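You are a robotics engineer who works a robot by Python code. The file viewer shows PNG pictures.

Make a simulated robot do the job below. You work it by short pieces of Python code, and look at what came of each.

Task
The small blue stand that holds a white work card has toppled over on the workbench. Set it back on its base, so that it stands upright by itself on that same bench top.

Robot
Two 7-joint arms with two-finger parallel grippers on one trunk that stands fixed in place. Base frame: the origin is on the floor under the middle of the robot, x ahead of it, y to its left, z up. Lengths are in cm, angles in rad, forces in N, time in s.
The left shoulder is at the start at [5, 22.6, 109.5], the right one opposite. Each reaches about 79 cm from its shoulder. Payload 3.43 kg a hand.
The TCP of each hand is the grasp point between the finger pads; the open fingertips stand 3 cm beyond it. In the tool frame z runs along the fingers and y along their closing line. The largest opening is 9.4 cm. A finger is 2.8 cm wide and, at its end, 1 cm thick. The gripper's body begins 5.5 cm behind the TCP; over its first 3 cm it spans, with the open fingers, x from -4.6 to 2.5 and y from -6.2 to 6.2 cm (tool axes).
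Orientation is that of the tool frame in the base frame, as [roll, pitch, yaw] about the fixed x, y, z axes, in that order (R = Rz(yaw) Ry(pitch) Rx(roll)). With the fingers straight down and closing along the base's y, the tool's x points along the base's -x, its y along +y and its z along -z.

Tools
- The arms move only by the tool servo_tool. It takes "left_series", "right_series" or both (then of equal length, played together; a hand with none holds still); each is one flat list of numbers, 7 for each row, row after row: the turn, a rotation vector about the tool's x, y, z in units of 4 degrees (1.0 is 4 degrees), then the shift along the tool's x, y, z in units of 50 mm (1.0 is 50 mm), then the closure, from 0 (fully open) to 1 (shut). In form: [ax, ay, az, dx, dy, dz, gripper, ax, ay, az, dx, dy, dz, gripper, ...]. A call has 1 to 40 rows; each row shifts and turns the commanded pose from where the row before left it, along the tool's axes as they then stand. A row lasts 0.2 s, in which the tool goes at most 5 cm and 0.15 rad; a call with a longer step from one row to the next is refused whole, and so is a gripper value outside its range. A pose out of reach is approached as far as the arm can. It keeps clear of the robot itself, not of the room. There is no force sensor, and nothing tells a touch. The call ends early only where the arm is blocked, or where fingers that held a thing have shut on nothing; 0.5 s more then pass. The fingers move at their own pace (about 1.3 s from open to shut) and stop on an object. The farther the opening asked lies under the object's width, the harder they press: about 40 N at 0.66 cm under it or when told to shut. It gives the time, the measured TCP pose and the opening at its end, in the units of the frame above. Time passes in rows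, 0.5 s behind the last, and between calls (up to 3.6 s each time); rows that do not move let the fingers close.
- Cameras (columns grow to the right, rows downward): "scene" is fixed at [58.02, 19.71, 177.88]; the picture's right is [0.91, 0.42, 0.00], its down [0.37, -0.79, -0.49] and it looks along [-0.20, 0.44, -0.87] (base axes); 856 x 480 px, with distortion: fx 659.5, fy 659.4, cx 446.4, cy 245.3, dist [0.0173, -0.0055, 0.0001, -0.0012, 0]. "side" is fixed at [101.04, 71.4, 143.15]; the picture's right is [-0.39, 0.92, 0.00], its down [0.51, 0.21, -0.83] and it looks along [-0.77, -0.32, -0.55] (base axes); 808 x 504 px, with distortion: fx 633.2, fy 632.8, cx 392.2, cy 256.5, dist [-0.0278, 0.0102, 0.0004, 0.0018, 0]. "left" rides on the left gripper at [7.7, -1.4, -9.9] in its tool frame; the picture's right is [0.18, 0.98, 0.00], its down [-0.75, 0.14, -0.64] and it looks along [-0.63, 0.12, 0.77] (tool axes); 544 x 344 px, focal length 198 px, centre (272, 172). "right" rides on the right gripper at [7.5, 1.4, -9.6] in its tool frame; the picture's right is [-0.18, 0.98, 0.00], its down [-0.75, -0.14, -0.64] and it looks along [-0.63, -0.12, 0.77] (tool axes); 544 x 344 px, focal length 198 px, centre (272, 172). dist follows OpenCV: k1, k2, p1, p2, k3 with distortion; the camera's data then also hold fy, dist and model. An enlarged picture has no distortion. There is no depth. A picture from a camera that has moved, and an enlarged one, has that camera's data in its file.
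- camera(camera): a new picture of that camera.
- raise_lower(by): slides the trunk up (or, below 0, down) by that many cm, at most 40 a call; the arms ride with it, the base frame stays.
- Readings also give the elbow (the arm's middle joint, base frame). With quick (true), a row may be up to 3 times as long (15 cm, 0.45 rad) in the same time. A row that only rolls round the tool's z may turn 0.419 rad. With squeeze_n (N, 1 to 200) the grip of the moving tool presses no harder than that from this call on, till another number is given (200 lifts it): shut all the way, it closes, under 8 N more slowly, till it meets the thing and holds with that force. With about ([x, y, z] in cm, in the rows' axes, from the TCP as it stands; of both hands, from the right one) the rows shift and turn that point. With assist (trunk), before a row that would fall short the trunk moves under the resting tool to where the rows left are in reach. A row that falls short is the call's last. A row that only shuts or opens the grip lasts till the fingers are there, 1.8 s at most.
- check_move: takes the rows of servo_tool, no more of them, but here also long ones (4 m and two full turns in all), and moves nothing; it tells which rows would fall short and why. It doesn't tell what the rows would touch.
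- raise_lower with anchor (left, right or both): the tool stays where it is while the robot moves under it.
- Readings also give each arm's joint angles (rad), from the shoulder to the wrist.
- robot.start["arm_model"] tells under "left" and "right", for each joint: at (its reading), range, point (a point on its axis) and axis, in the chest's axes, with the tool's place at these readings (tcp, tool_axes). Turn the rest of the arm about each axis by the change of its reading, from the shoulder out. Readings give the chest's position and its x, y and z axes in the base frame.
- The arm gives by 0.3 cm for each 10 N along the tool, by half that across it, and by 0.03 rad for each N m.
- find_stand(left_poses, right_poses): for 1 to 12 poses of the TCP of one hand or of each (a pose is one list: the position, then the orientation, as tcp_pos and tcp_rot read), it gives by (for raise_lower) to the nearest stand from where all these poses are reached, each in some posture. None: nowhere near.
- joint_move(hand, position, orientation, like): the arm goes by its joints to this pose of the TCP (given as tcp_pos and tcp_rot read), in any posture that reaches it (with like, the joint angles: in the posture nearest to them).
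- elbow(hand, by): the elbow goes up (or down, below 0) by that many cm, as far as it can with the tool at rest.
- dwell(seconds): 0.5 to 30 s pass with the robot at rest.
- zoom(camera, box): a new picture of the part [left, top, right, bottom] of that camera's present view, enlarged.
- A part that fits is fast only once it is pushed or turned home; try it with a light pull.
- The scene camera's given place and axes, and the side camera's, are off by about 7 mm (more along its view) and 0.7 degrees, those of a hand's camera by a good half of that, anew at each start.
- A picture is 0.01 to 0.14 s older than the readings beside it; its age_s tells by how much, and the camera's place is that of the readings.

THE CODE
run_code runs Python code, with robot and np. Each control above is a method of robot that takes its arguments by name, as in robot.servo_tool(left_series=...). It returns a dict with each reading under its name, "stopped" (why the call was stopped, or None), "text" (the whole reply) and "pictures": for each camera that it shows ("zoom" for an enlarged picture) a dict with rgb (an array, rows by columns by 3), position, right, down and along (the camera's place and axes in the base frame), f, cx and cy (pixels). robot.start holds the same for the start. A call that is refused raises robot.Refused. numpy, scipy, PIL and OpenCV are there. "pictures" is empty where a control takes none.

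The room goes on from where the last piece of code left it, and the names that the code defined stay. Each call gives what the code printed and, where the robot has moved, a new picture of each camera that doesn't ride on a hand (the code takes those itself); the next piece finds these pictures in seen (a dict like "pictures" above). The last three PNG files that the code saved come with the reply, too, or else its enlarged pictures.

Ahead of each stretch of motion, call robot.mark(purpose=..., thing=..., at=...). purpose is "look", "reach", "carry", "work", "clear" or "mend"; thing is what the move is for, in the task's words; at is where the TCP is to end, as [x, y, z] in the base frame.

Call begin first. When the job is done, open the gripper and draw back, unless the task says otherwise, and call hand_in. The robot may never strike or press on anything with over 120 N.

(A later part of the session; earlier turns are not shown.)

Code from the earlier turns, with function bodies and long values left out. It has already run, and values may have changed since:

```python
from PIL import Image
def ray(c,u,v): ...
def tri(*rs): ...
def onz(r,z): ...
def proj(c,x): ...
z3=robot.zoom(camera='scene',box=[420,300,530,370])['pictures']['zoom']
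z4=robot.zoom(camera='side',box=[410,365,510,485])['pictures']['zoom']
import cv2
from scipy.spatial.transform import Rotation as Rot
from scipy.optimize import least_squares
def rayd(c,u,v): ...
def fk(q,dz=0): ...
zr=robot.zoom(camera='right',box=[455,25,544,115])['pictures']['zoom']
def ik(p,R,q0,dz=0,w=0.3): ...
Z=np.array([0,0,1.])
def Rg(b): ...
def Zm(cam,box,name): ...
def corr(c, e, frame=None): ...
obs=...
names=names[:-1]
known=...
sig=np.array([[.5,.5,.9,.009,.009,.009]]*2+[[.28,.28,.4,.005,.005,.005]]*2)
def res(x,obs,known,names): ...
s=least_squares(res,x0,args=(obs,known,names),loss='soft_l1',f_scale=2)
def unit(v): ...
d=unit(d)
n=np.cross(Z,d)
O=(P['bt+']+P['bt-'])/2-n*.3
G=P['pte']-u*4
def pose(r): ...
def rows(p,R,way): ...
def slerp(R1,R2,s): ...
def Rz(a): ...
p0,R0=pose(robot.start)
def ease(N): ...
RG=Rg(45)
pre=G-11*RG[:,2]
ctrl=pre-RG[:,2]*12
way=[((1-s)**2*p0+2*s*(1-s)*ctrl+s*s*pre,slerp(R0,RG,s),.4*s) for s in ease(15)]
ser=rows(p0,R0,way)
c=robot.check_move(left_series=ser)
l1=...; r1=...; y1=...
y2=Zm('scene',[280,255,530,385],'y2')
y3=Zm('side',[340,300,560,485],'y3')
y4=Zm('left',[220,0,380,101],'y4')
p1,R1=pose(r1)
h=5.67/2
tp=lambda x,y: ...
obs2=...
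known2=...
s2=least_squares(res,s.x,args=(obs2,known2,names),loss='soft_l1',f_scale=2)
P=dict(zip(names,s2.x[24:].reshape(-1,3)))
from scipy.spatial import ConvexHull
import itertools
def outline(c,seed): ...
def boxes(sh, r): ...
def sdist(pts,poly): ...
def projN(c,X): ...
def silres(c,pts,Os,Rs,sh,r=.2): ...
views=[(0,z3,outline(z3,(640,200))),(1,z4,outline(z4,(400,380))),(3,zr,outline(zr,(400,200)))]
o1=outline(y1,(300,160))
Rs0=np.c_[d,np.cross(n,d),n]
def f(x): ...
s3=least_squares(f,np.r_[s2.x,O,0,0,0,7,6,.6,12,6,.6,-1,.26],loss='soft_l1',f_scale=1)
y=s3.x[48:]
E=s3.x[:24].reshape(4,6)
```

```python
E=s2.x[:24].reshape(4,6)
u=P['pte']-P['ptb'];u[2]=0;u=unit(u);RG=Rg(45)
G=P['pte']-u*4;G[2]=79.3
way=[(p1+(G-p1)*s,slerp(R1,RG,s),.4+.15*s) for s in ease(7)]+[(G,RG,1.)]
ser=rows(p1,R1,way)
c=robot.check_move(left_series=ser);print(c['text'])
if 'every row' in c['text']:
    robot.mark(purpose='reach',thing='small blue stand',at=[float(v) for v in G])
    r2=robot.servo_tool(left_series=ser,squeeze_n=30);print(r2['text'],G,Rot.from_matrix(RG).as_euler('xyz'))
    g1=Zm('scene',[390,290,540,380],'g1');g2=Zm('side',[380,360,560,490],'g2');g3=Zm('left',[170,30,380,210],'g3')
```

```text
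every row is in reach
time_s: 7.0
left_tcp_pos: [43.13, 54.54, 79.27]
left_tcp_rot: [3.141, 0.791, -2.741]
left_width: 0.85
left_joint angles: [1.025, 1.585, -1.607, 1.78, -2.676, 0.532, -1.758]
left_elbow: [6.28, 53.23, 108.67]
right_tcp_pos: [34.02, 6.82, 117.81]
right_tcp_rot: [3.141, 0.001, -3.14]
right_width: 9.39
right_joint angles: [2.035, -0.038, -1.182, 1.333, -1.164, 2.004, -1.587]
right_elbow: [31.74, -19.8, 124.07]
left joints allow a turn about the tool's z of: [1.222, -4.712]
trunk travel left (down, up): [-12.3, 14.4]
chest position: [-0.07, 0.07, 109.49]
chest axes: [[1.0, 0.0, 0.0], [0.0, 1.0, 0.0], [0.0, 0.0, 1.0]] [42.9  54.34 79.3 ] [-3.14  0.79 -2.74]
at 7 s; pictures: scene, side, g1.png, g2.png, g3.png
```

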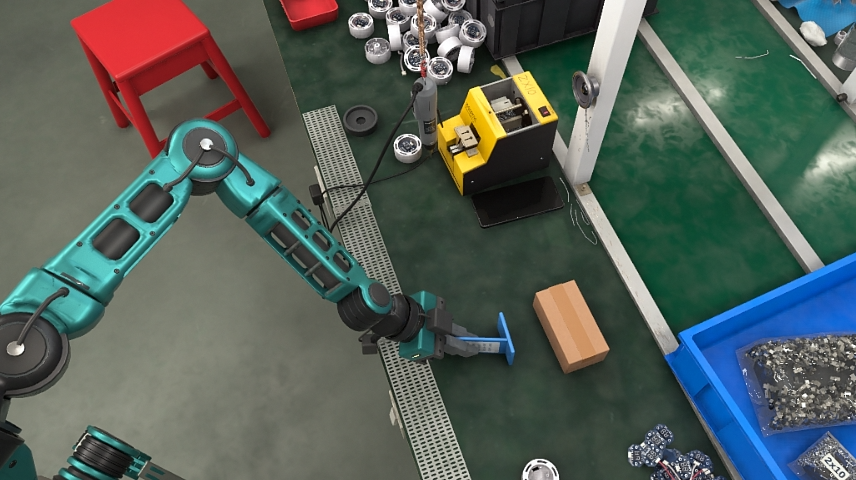

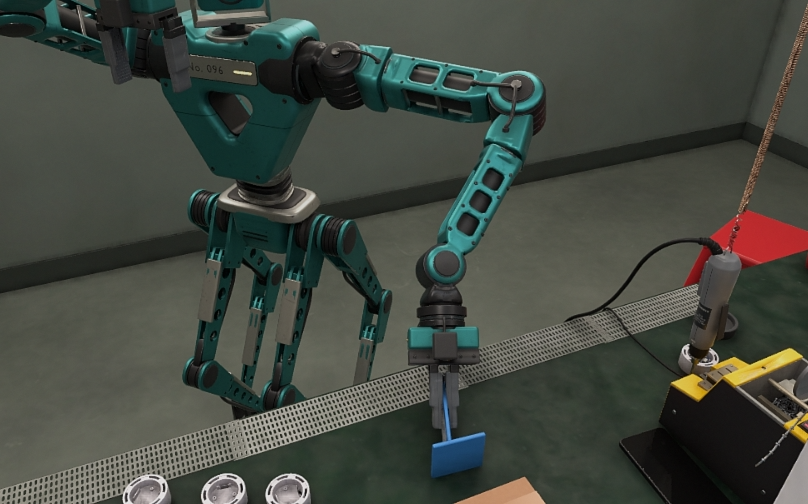

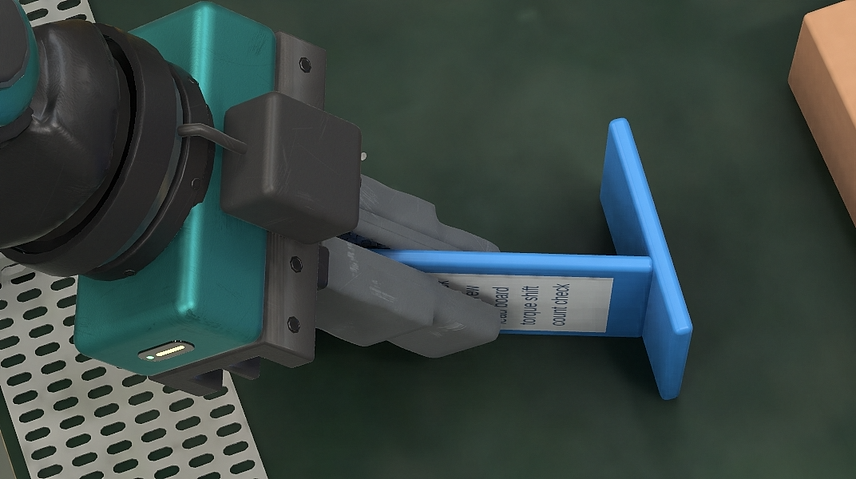

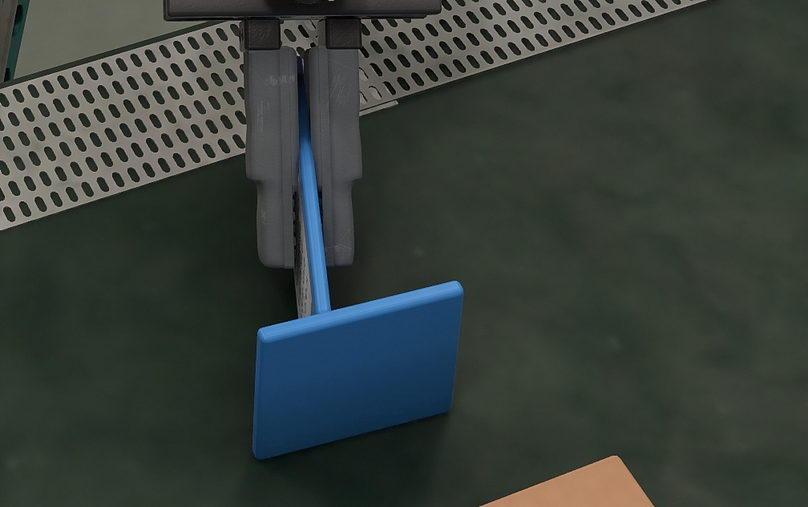

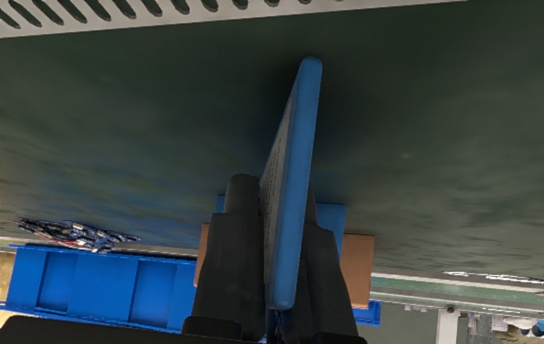

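```python
cc=robot.camera(camera='left');print(cc['text'])
g4=Zm('side',[420,365,475,435],'g4');g5=Zm('left',[170,30,380,210],'g5')
for k in ['bt+','bt-','bb-','ptb']: print(k,proj(corr(g1,E[0]),P[k]),proj(corr(g2,E[1]),P[k]))
p2,R2=pose(r2)
O=y[:3].copy();Rs=Rot.from_rotvec(y[3:6]*.5).as_matrix()@Rs0
Oh=R2.T@(O-p2);Rh=R2.T@Rs;print(Oh,Rh)
ZT=75.05
ang=np.degrees(np.arctan2(d[1],d[0]))+80
RF=Rz(ang)@Rh.T;OF=np.array([46.5,55,ZT]);F=OF-RF@Oh;print(F)
sh=np.array([7,6,.6,12.1,6,.6,-1.2,np.radians(15)])
cor=np.vstack(boxes(sh,0))
def sm(t): t=np.clip(t,0,1);return t*t*(3-2*t)
def trap(t,a=.25):
    t=np.clip(t,0,1);v=1/(1-a)
    return v*t*t/(2*a) if t<a else (1-v*(1-t)**2/(2*a) if t>1-a else v*(t-a/2))
H=F+[0,0,2.0];N=26;way=[]
for i in range(1,N+1):
    t=i/N;s_=trap((t-.08)/.88)
    p=p2+(H-p2)*s_;p[2]=p2[2]+(88-p2[2])*sm(t/.36)+(H[2]-88)*sm((t-.65)/.35)
    R=slerp(R2,RF,s_);way.append((p,R,1.))
    X=(cor@Rh.T+Oh)@R.T+p
    print(i,p,'low',round(X[:,2].min()-ZT,1),'to box',round((118-(X[:,0]+X[:,1]).max())/1.414,1),'cam',p+R@[9,-1.4,-11],'wrist',p-19*R[:,2])
ser=rows(p2,R2,way);A=np.array(ser).reshape(-1,7);print(np.linalg.norm(A[:,:3],axis=1).max()*np.radians(4))
print(robot.check_move(left_series=rows(p2,R2,way+[(F,RF,1),(F-RF[:,2]*11,RF,1)]))['text'])
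```

```text
taken
bt+ [619.63 119.56] [459.64 286.72]
bt- [682.05 326.62] [263.7  332.58]
bb- [671.99 394.11] [257.63 454.71]
ptb [649.7  261.79] [325.98 314.95]
[-4.59  1.15  6.28] [[ 0.18  0.7   0.69]
 [ 0.96  0.01 -0.27]
 [-0.19  0.71 -0.68]]
[45.08 55.62 82.76]
1 [43.13 54.54 79.55] low 0.2 to box 6.4 cam [30.65 47.73 80.88] wrist [30.69 49.26 92.91]
2 [43.13 54.54 80.3 ] low 1.0 to box 6.4 cam [30.65 47.73 81.63] wrist [30.69 49.26 93.65]
3 [43.14 54.54 81.39] low 2.1 to box 6.4 cam [30.69 47.68 82.79] wrist [30.75 49.3  94.8 ]
4 [43.17 54.56 82.69] low 3.3 to box 6.4 cam [30.84 47.54 84.32] wrist [30.92 49.45 96.29]
5 [43.21 54.59 84.08] low 4.4 to box 6.3 cam [31.09 47.32 86.1 ] wrist [31.21 49.72 97.98]
6 [43.28 54.62 85.43] low 5.3 to box 6.3 cam [31.46 47.04 88.02] wrist [31.62 50.13 99.74]
7 [43.37 54.67 86.61] low 5.9 to box 6.1 cam [31.97 46.75 89.96] wrist [ 32.13  50.71 101.41]
8 [43.48 54.73 87.5 ] low 6.2 to box 5.7 cam [32.63 46.49 91.79] wrist [ 32.73  51.49 102.83]
9 [43.59 54.8  87.96] low 6.0 to box 5.3 cam [33.36 46.36 93.26] wrist [ 33.33  52.4  103.77]
10 [43.7  54.86 88.  ] low 5.5 to box 5.0 cam [34.12 46.36 94.31] wrist [ 33.87  53.38 104.19]
11 [43.82 54.92 88.  ] low 5.0 to box 4.8 cam [34.9  46.5  95.31] wrist [ 34.37  54.42 104.48]
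12 [43.93 54.99 88.  ] low 4.6 to box 4.7 cam [35.68 46.78 96.28] wrist [ 34.8   55.5  104.66]
13 [44.04 55.05 88.  ] low 4.3 to box 4.7 cam [36.47 47.19 97.21] wrist [ 35.18  56.61 104.73]
14 [44.16 55.11 88.  ] low 4.0 to box 4.7 cam [37.25 47.73 98.09] wrist [ 35.48  57.74 104.7 ]
15 [44.27 55.18 88.  ] low 3.9 to box 4.8 cam [38.02 48.4  98.9 ] wrist [ 35.72  58.87 104.56]
16 [44.38 55.24 88.  ] low 3.8 to box 5.0 cam [38.75 49.18 99.64] wrist [ 35.89  59.99 104.32]
17 [44.5 55.3 88. ] low 3.8 to box 5.3 cam [ 39.46  50.06 100.29] wrist [ 35.99  61.08 103.97]
18 [44.61 55.37 87.87] low 3.8 to box 5.6 cam [ 40.11  51.04 100.72] wrist [ 36.01  62.13 103.4 ]
19 [44.72 55.43 87.56] low 3.7 to box 6.0 cam [ 40.72  52.1  100.86] wrist [ 35.97  63.13 102.57]
20 [44.83 55.49 87.13] low 3.5 to box 6.4 cam [ 41.25  53.17 100.76] wrist [ 35.86  64.01 101.55]
21 [44.92 55.54 86.62] low 3.3 to box 6.8 cam [ 41.64  54.09 100.44] wrist [ 35.74  64.68 100.51]
22 [44.99 55.58 86.09] low 3.0 to box 7.1 cam [ 41.91  54.82 100.01] wrist [35.61 65.17 99.54]
23 [45.04 55.6  85.58] low 2.7 to box 7.3 cam [42.09 55.35 99.56] wrist [35.51 65.49 98.71]
24 [45.07 55.62 85.16] low 2.4 to box 7.4 cam [42.19 55.66 99.15] wrist [35.44 65.67 98.09]
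25 [45.08 55.62 84.87] low 2.1 to box 7.5 cam [42.22 55.76 98.86] wrist [35.42 65.73 97.74]
26 [45.08 55.62 84.76] low 2.0 to box 7.5 cam [42.22 55.76 98.75] wrist [35.42 65.73 97.63]
0.11689958265180109
every row is in reach
at 7 s; pictures: scene, side, g4.png, g5.png
```

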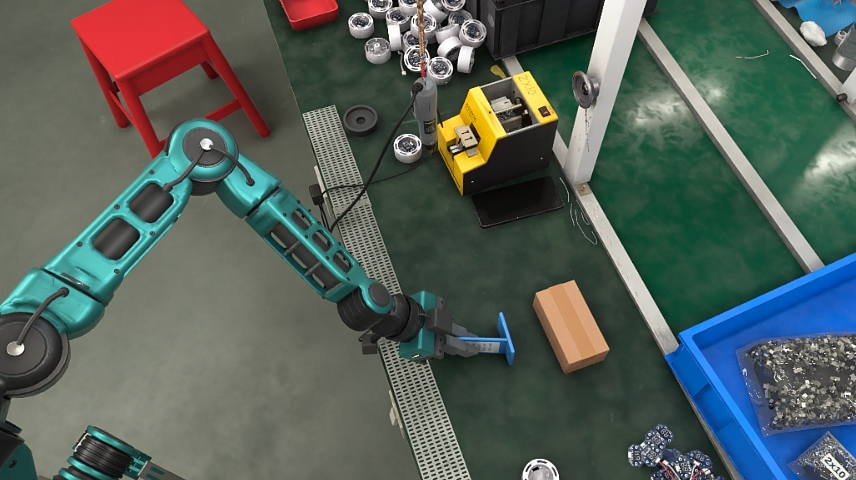

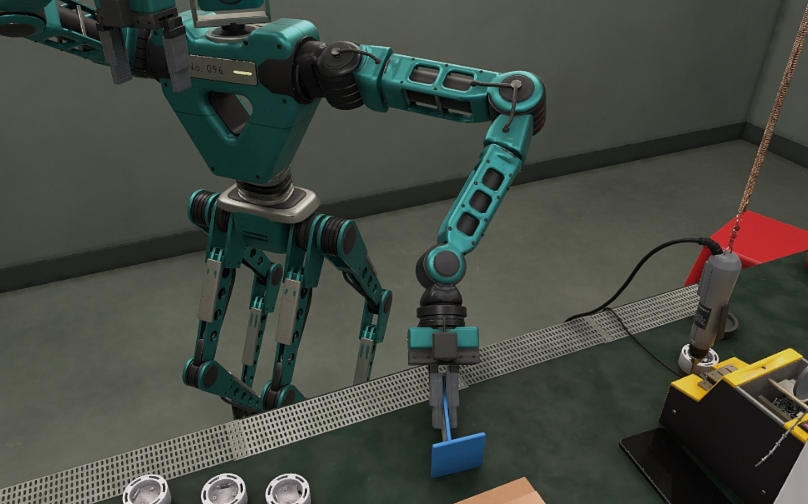

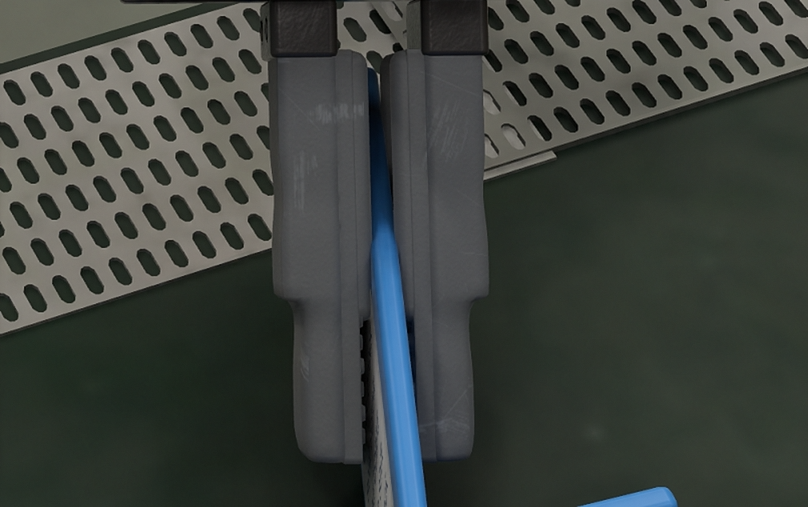

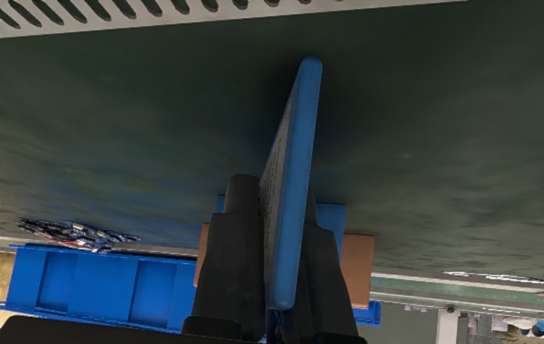

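```python
robot.mark(purpose='carry',thing='small blue stand',at=[float(v) for v in F])
r3=robot.servo_tool(left_series=ser);print(r3['text'],H,Rot.from_matrix(RF).as_euler('xyz'))
h1=Zm('scene',[400,280,550,390],'h1');h2=Zm('side',[360,350,540,480],'h2');h3=Zm('left',[170,30,380,210],'h3')
```

```text
time_s: 12.8
left_tcp_pos: [44.93, 55.61, 84.71]
left_tcp_rot: [-2.768, -0.755, -1.325]
left_width: 0.85
left_joint angles: [1.148, 1.429, -1.51, 1.026, -0.539, 1.103, -1.974]
left_elbow: [10.74, 52.23, 107.11]
right_tcp_pos: [34.01, 6.82, 117.81]
right_tcp_rot: [3.141, 0.001, -3.14]
right_width: 9.39
right_joint angles: [2.037, -0.038, -1.18, 1.332, -1.164, 2.004, -1.588]
right_elbow: [31.59, -19.44, 123.6]
left joints allow a turn about the tool's z of: [1.047, -5.061]
trunk travel left (down, up): [-12.3, 14.4]
chest position: [-0.01, 0.0, 109.47]
chest axes: [[1.0, 0.0, 0.0], [0.0, 1.0, 0.0], [0.0, 0.0, 1.0]] [45.08 55.62 84.76] [-2.77 -0.75 -1.33]
at 13 s; pictures: scene, side, h1.png, h2.png, h3.png
```

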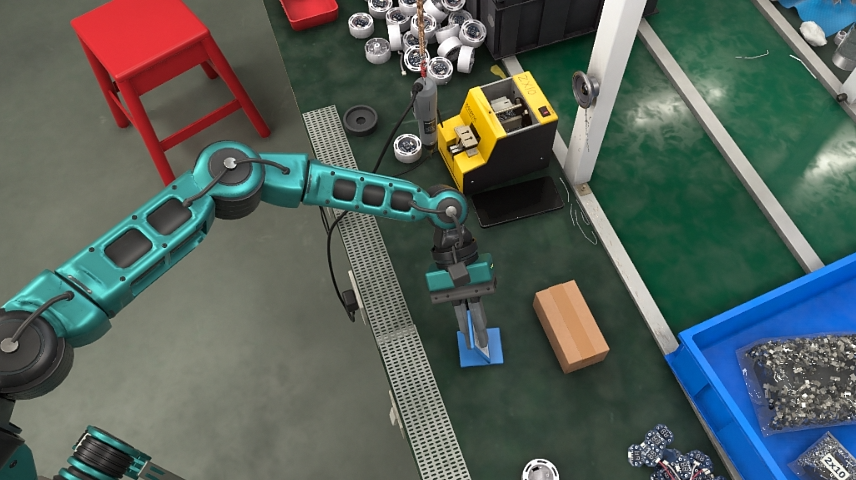

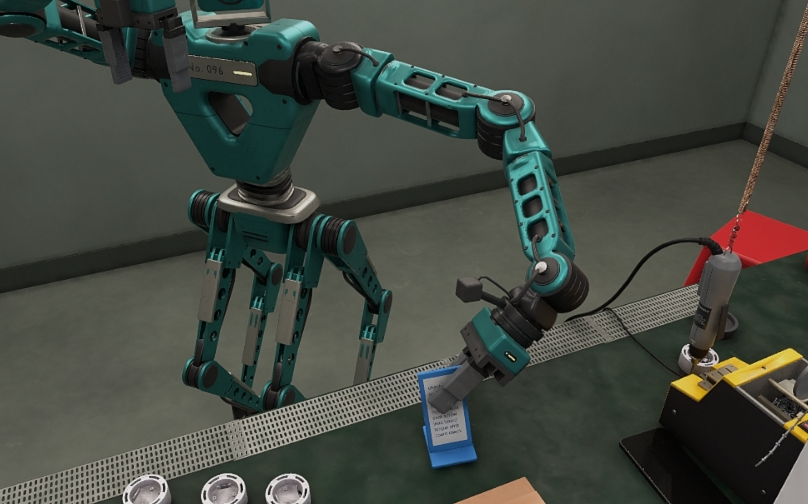

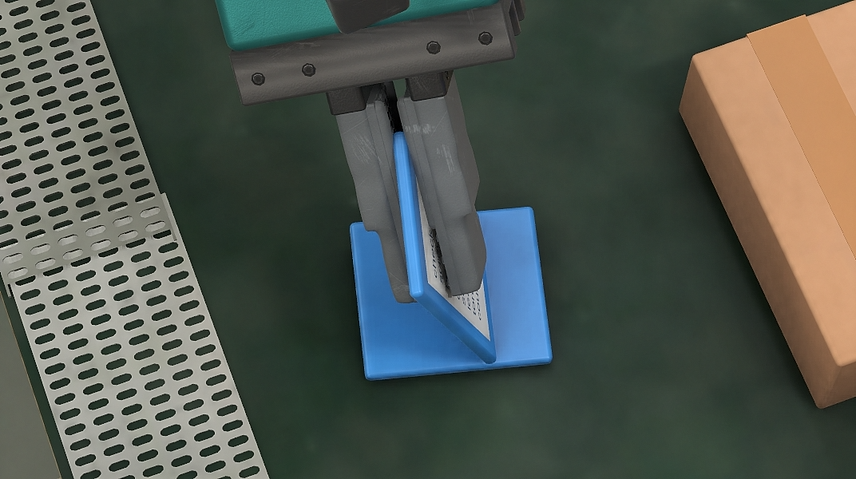

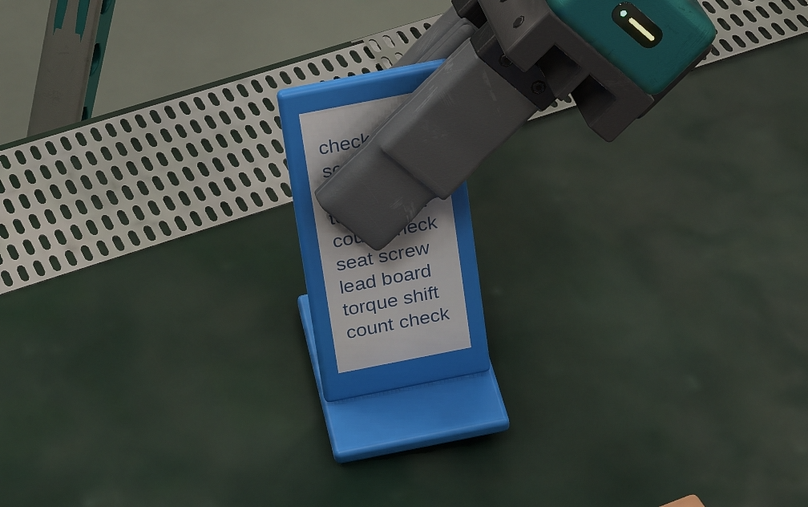

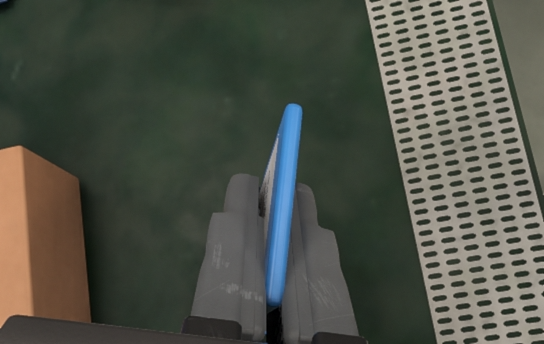

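```python
c1,c2=corr(h1,E[0]),corr(h2,E[1])
Q={}
for k,(a,b) in {'front-':((549,357),(336,454)),'front+':((532,210),(506,421)),'back-':((368,375),(301,297)),'top-':((417,291),(281,92)),'top+':((399,135),(445,61))}.items():
    Q[k],e=tri(ray(c1,*a),ray(c2,*b));print(k,Q[k],e)
p3,R3=pose(r3)
print('expected O',p3+R3@Oh)
ex=unit(Q['back-']-Q['front-']);ey=unit(Q['front-']-Q['front+']);print(ex,ey,np.cross(ex,ey))
oa=outline(h1,(510,300));ob=outline(h2,(400,420))
oa=oa[(oa[:,1]>340)|(oa[:,0]<362)|(oa[:,0]>500)|((oa[:,0]<375)&(oa[:,1]>240))]
def blue_outer(c,pts):
    im=c['rgb'].astype(int);keep=[]
    for x_,y_ in pts.astype(int):
        w=im[max(y_-4,0):y_+5,max(x_-4,0):x_+5].reshape(-1,3)
        keep.append(((w[:,1]>w[:,2])&(w[:,1]>w[:,0]+2)&(w.max(1)<80)).sum()>5 or (w.max(1)<30).sum()>5)
    return pts[np.array(keep)]
ob2=np.vstack([blue_outer(h2,ob),ob[(ob[:,0]<293)&(ob[:,1]<200)],ob[(ob[:,0]<420)&(ob[:,1]<92-(ob[:,0]-280)*.17)]])
ob2=ob2[~((ob2[:,0]>425)&(ob2[:,1]<205))]
def f2(x):
    Rs_=Rot.from_rotvec(x[3:]).as_matrix()@R3@Rh
    return np.r_[silres(c1,oa,x[:3],Rs_,sh),silres(c2,ob2,x[:3],Rs_,sh),(x[:3]+Rs_@[-1.2+12*np.sin(sh[7]),2.9,.3+12*np.cos(sh[7])]-Q['top-'])*2]/.05
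s4=least_squares(f2,np.r_[p3+R3@Oh,0,0,0],loss='soft_l1')
O3=s4.x[:3];Rs3=Rot.from_rotvec(s4.x[3:]).as_matrix()@R3@Rh
print(O3,'turn in tool axes',np.degrees(R3.T@s4.x[3:]),'up',Rs3[:,2],np.degrees(np.arccos(Rs3[2,2])),np.median(abs(s4.fun))*.05,s4.fun[-3:]*.025)
print((cor@Rs3.T+O3)[:8])
im=h2['rgb'].copy()
for p_ in ob2: cv2.circle(im,tuple(p_.astype(int)),1,(255,255,0),-1)
for p_ in projN(c2,cor@Rs3.T+O3): cv2.circle(im,tuple(p_.astype(int)),3,(255,0,0),-1)
Image.fromarray(im).save('o2.png')
im=h1['rgb'].copy()
for p_ in oa: cv2.circle(im,tuple(p_.astype(int)),1,(255,255,0),-1)
for p_ in projN(c1,cor@Rs3.T+O3): cv2.circle(im,tuple(p_.astype(int)),3,(255,0,0),-1)
Image.fromarray(im).save('o1.png')
h4=Zm('left',[170,30,380,210],'h4')
```

```text
front- [50.47 55.42 75.62] [0.04, 0.04]
front+ [47.65 60.33 76.29] [0.04, 0.04]
back- [44.64 52.01 75.63] [0.02, 0.02]
top- [46.36 51.69 87.03] [0.0, 0.0]
top+ [43.6  56.34 87.63] [0.0, 0.0]
expected O [46.34 54.99 77.  ]
[-0.86 -0.51  0.  ] [ 0.49 -0.86 -0.12] [ 0.06 -0.1   0.99]
[46.11 56.21 75.44] turn in tool axes [ 0.85 -5.83  0.49] up [ 0.04 -0.09  1.  ] 5.638042845058464 0.014936586415320835 [ 0.01 -0.01 -0.07]
[[47.61 60.56 75.79]
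 [47.63 60.5  76.39]
 [50.64 55.41 75.21]
 [50.67 55.36 75.8 ]
 [41.58 57.01 75.68]
 [41.6  56.96 76.28]
 [44.61 51.87 75.1 ]
 [44.63 51.81 75.7 ]]
at 13 s; pictures: o2.png, o1.png, h4.png
```

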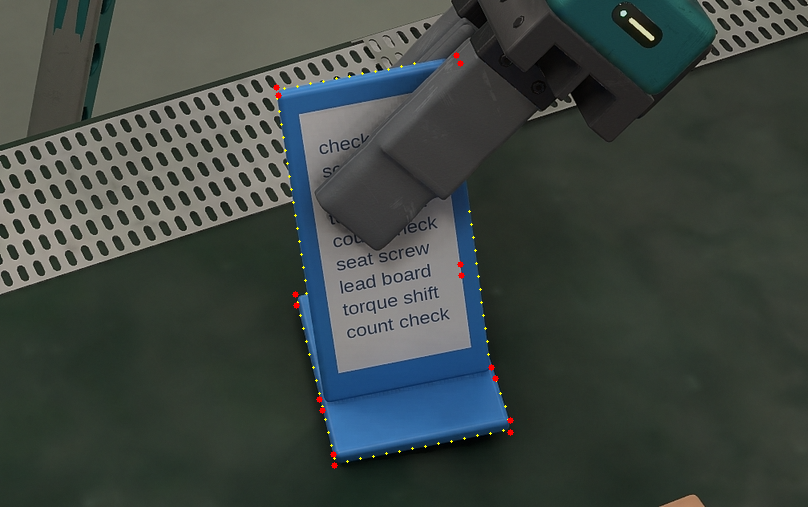

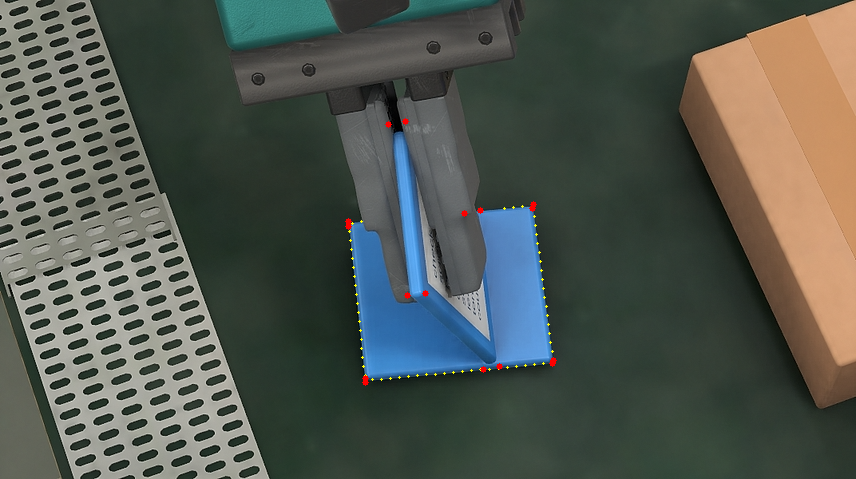

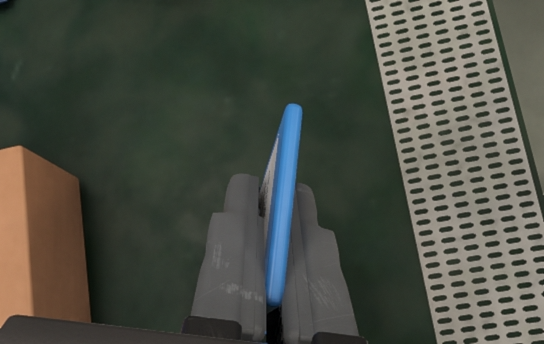

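```python
Bc=(cor@Rs3.T+O3);piv=(Bc[2]+Bc[6])/2
ax=np.cross(Rs3[:,2],Z);rv=unit(ax)*np.arcsin(np.linalg.norm(ax))
way=[]
for s_ in ease(5):
    T=Rot.from_rotvec(rv*s_).as_matrix();way.append((piv+T@(p3-piv)+Z*(ZT-.03-piv[2])*s_,T@R3,1.))
ser=rows(p3,R3,way);c=robot.check_move(left_series=ser);print(c['text'],way[-1][0])
if 'every row' in c['text']:
    robot.mark(purpose='carry',thing='small blue stand',at=[float(v) for v in way[-1][0]])
    r4=robot.servo_tool(left_series=ser);print(r4['text'])
    k1=Zm('scene',[400,280,550,390],'k1');k2=Zm('side',[360,350,540,480],'k2')
```

```text
every row is in reach [44.59 56.47 84.25]
time_s: 14.0
left_tcp_pos: [44.48, 56.56, 84.38]
left_tcp_rot: [-2.737, -0.863, -1.359]
left_width: 0.85
left_joint angles: [1.079, 1.386, -1.497, 0.887, -0.37, 1.206, -2.098]
left_elbow: [11.55, 51.95, 106.02]
right_tcp_pos: [34.01, 6.79, 117.81]
right_tcp_rot: [3.141, 0.001, -3.14]
right_width: 9.39
right_joint angles: [2.037, -0.038, -1.18, 1.332, -1.164, 2.004, -1.588]
right_elbow: [31.59, -19.44, 123.6]
left joints allow a turn about the tool's z of: [0.873, -5.061]
trunk travel left (down, up): [-12.3, 14.4]
chest position: [-0.02, -0.02, 109.47]
chest axes: [[1.0, 0.0, 0.0001], [0.0, 1.0, 0.0003], [-0.0001, -0.0003, 1.0]]
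at 14 s; pictures: scene, side, k1.png, k2.png
```

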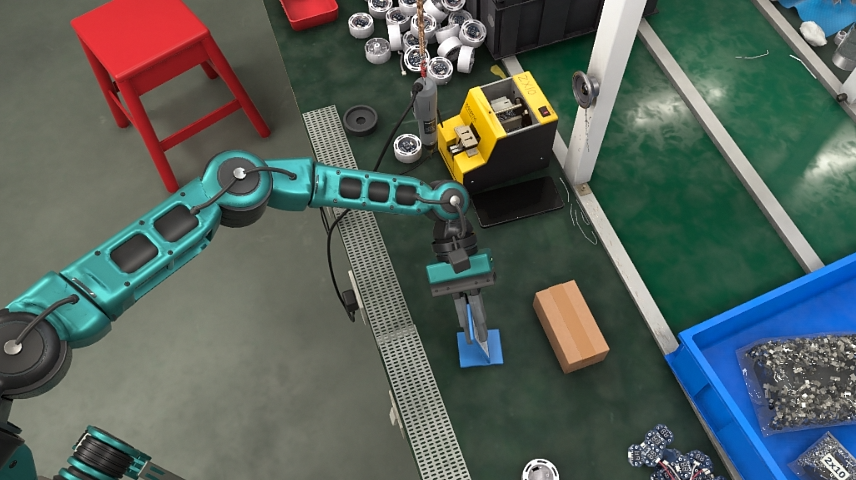

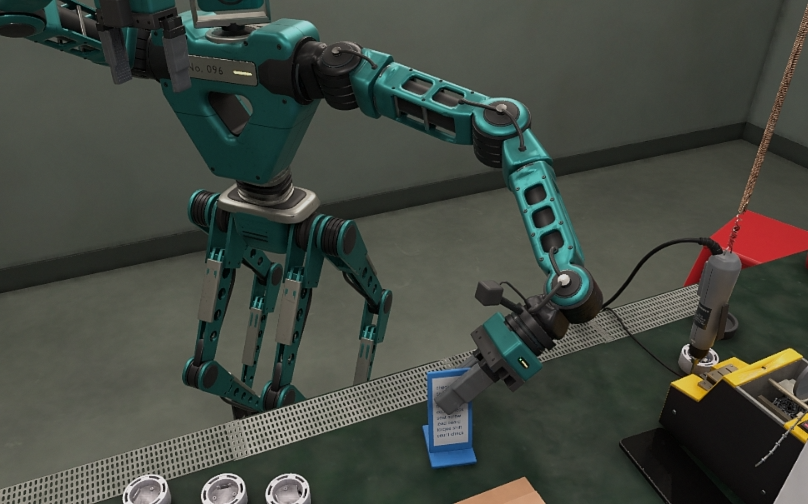

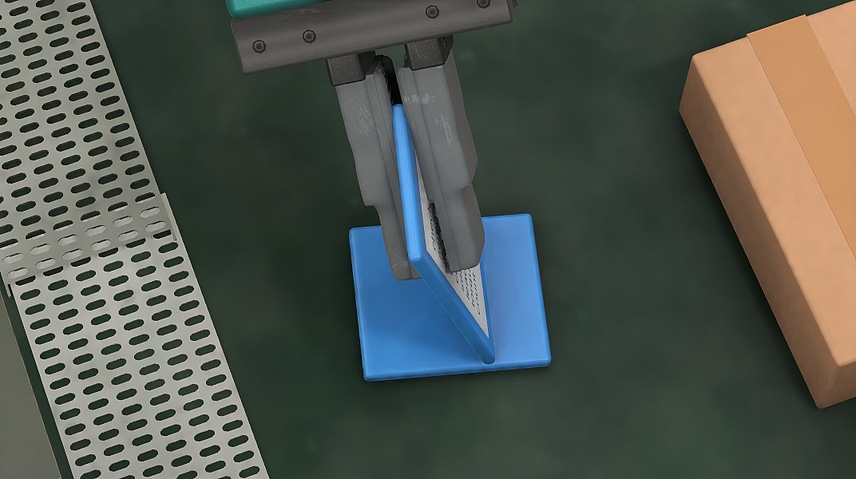

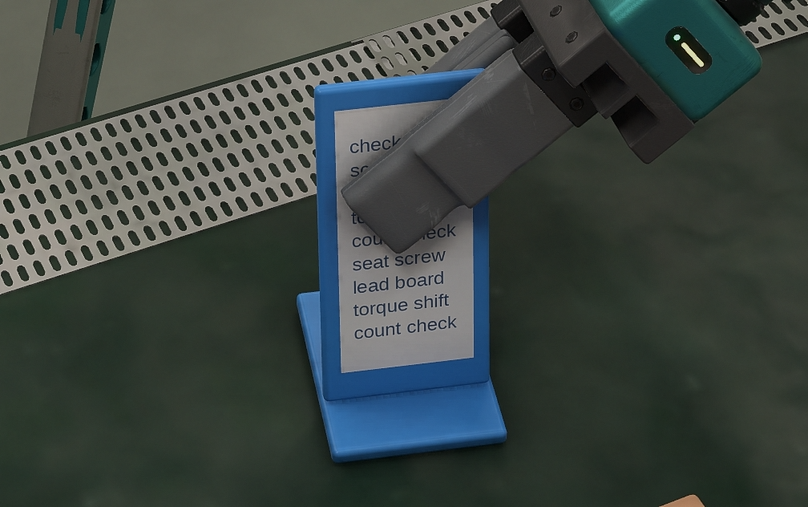

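```python
c1,c2=corr(k1,E[0]),corr(k2,E[1])
for k,(a,b) in {'front-':((548,359),(335,453)),'front+':((530,216),(504,433)),'back-':((367,376),(299,295)),'top-':((415,259),(317,88))}.items():
    Q[k],e=tri(ray(c1,*a),ray(c2,*b));print(k,Q[k],e)
zs=[Q[k][2] for k in ('front-','front+','back-')]
p4,R4=pose(r4)
up=unit(Z-R4[:,1]*(R4[:,1]@Z));end=p4+up*15
way=[(p4,R4,.6)]+[(p4+up*15*s_,R4,min(1,max(0,.6-.15*(i+1)))) for i,s_ in enumerate(ease(9))]
ser=rows(p4,R4,way);c=robot.check_move(left_series=ser);print(c['text'],end)
if 'every row' in c['text'] and np.ptp(zs)<.25 and max(zs)<75.85:
    robot.mark(purpose='clear',thing='small blue stand',at=[float(v) for v in end])
    r5=robot.servo_tool(left_series=ser);print(r5['text'])
    m1=Zm('scene',[400,280,550,390],'m1');m2=Zm('side',[360,350,540,480],'m2')
```

```text
front- [50.45 55.36 75.61] [0.02, 0.02]
front+ [47.62 60.32 75.65] [0.02, 0.02]
back- [44.63 51.93 75.69] [0.01, 0.01]
top- [45.82 52.7  87.08] [0.03, 0.03]
every row is in reach [41.16 54.63 98.88]
time_s: 16.9
left_tcp_pos: [41.52, 54.45, 98.86]
left_tcp_rot: [-2.753, -0.856, -1.343]
left_width: 9.4
left_joint angles: [1.276, 1.642, -1.272, 1.26, -0.665, 1.306, -1.667]
left_elbow: [4.71, 52.98, 110.3]
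right_tcp_pos: [34.02, 6.82, 117.81]
right_tcp_rot: [3.141, 0.001, -3.14]
right_width: 9.39
right_joint angles: [2.037, -0.038, -1.18, 1.332, -1.164, 2.004, -1.588]
right_elbow: [31.59, -19.44, 123.6]
left joints allow a turn about the tool's z of: [1.222, -4.712]
trunk travel left (down, up): [-12.3, 14.4]
chest position: [-0.01, 0.0, 109.47]
chest axes: [[1.0, 0.0, 0.0], [0.0, 1.0, 0.0], [0.0, 0.0, 1.0]]
at 17 s; pictures: scene, side, m1.png, m2.png
```

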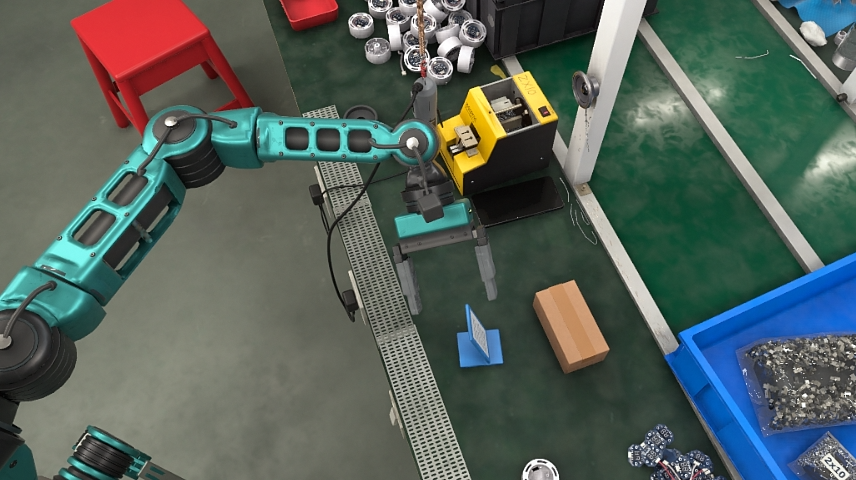

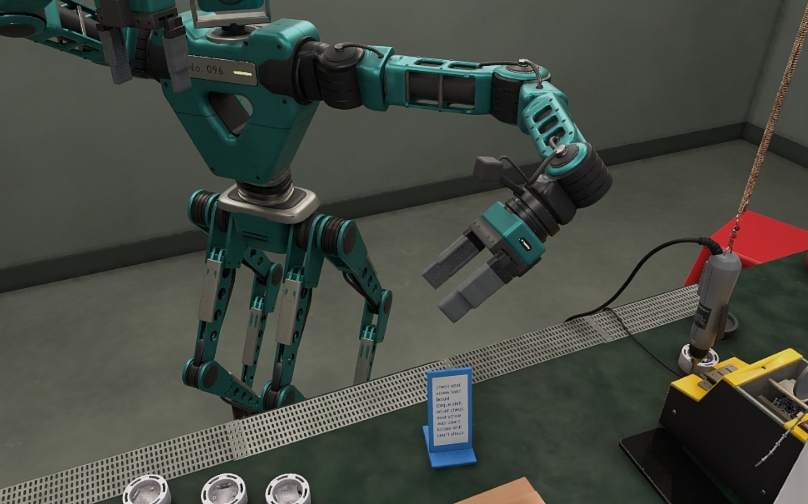

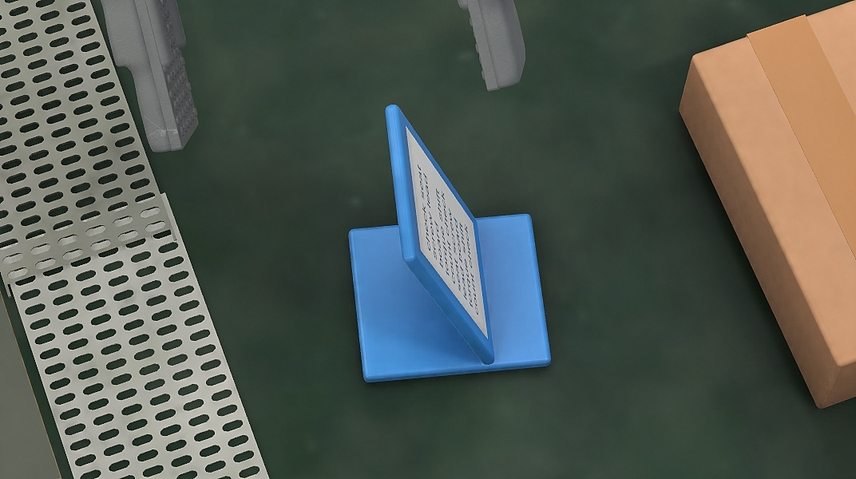

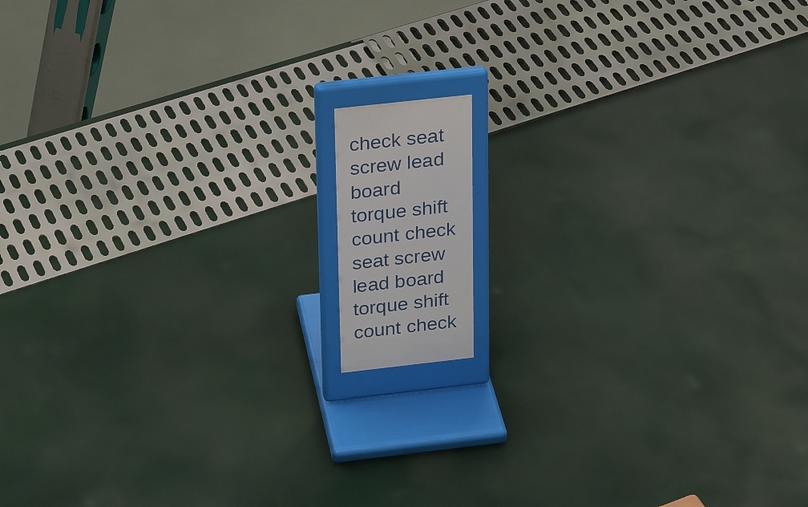

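Request:
hand_in()

```text
Handed in.
```

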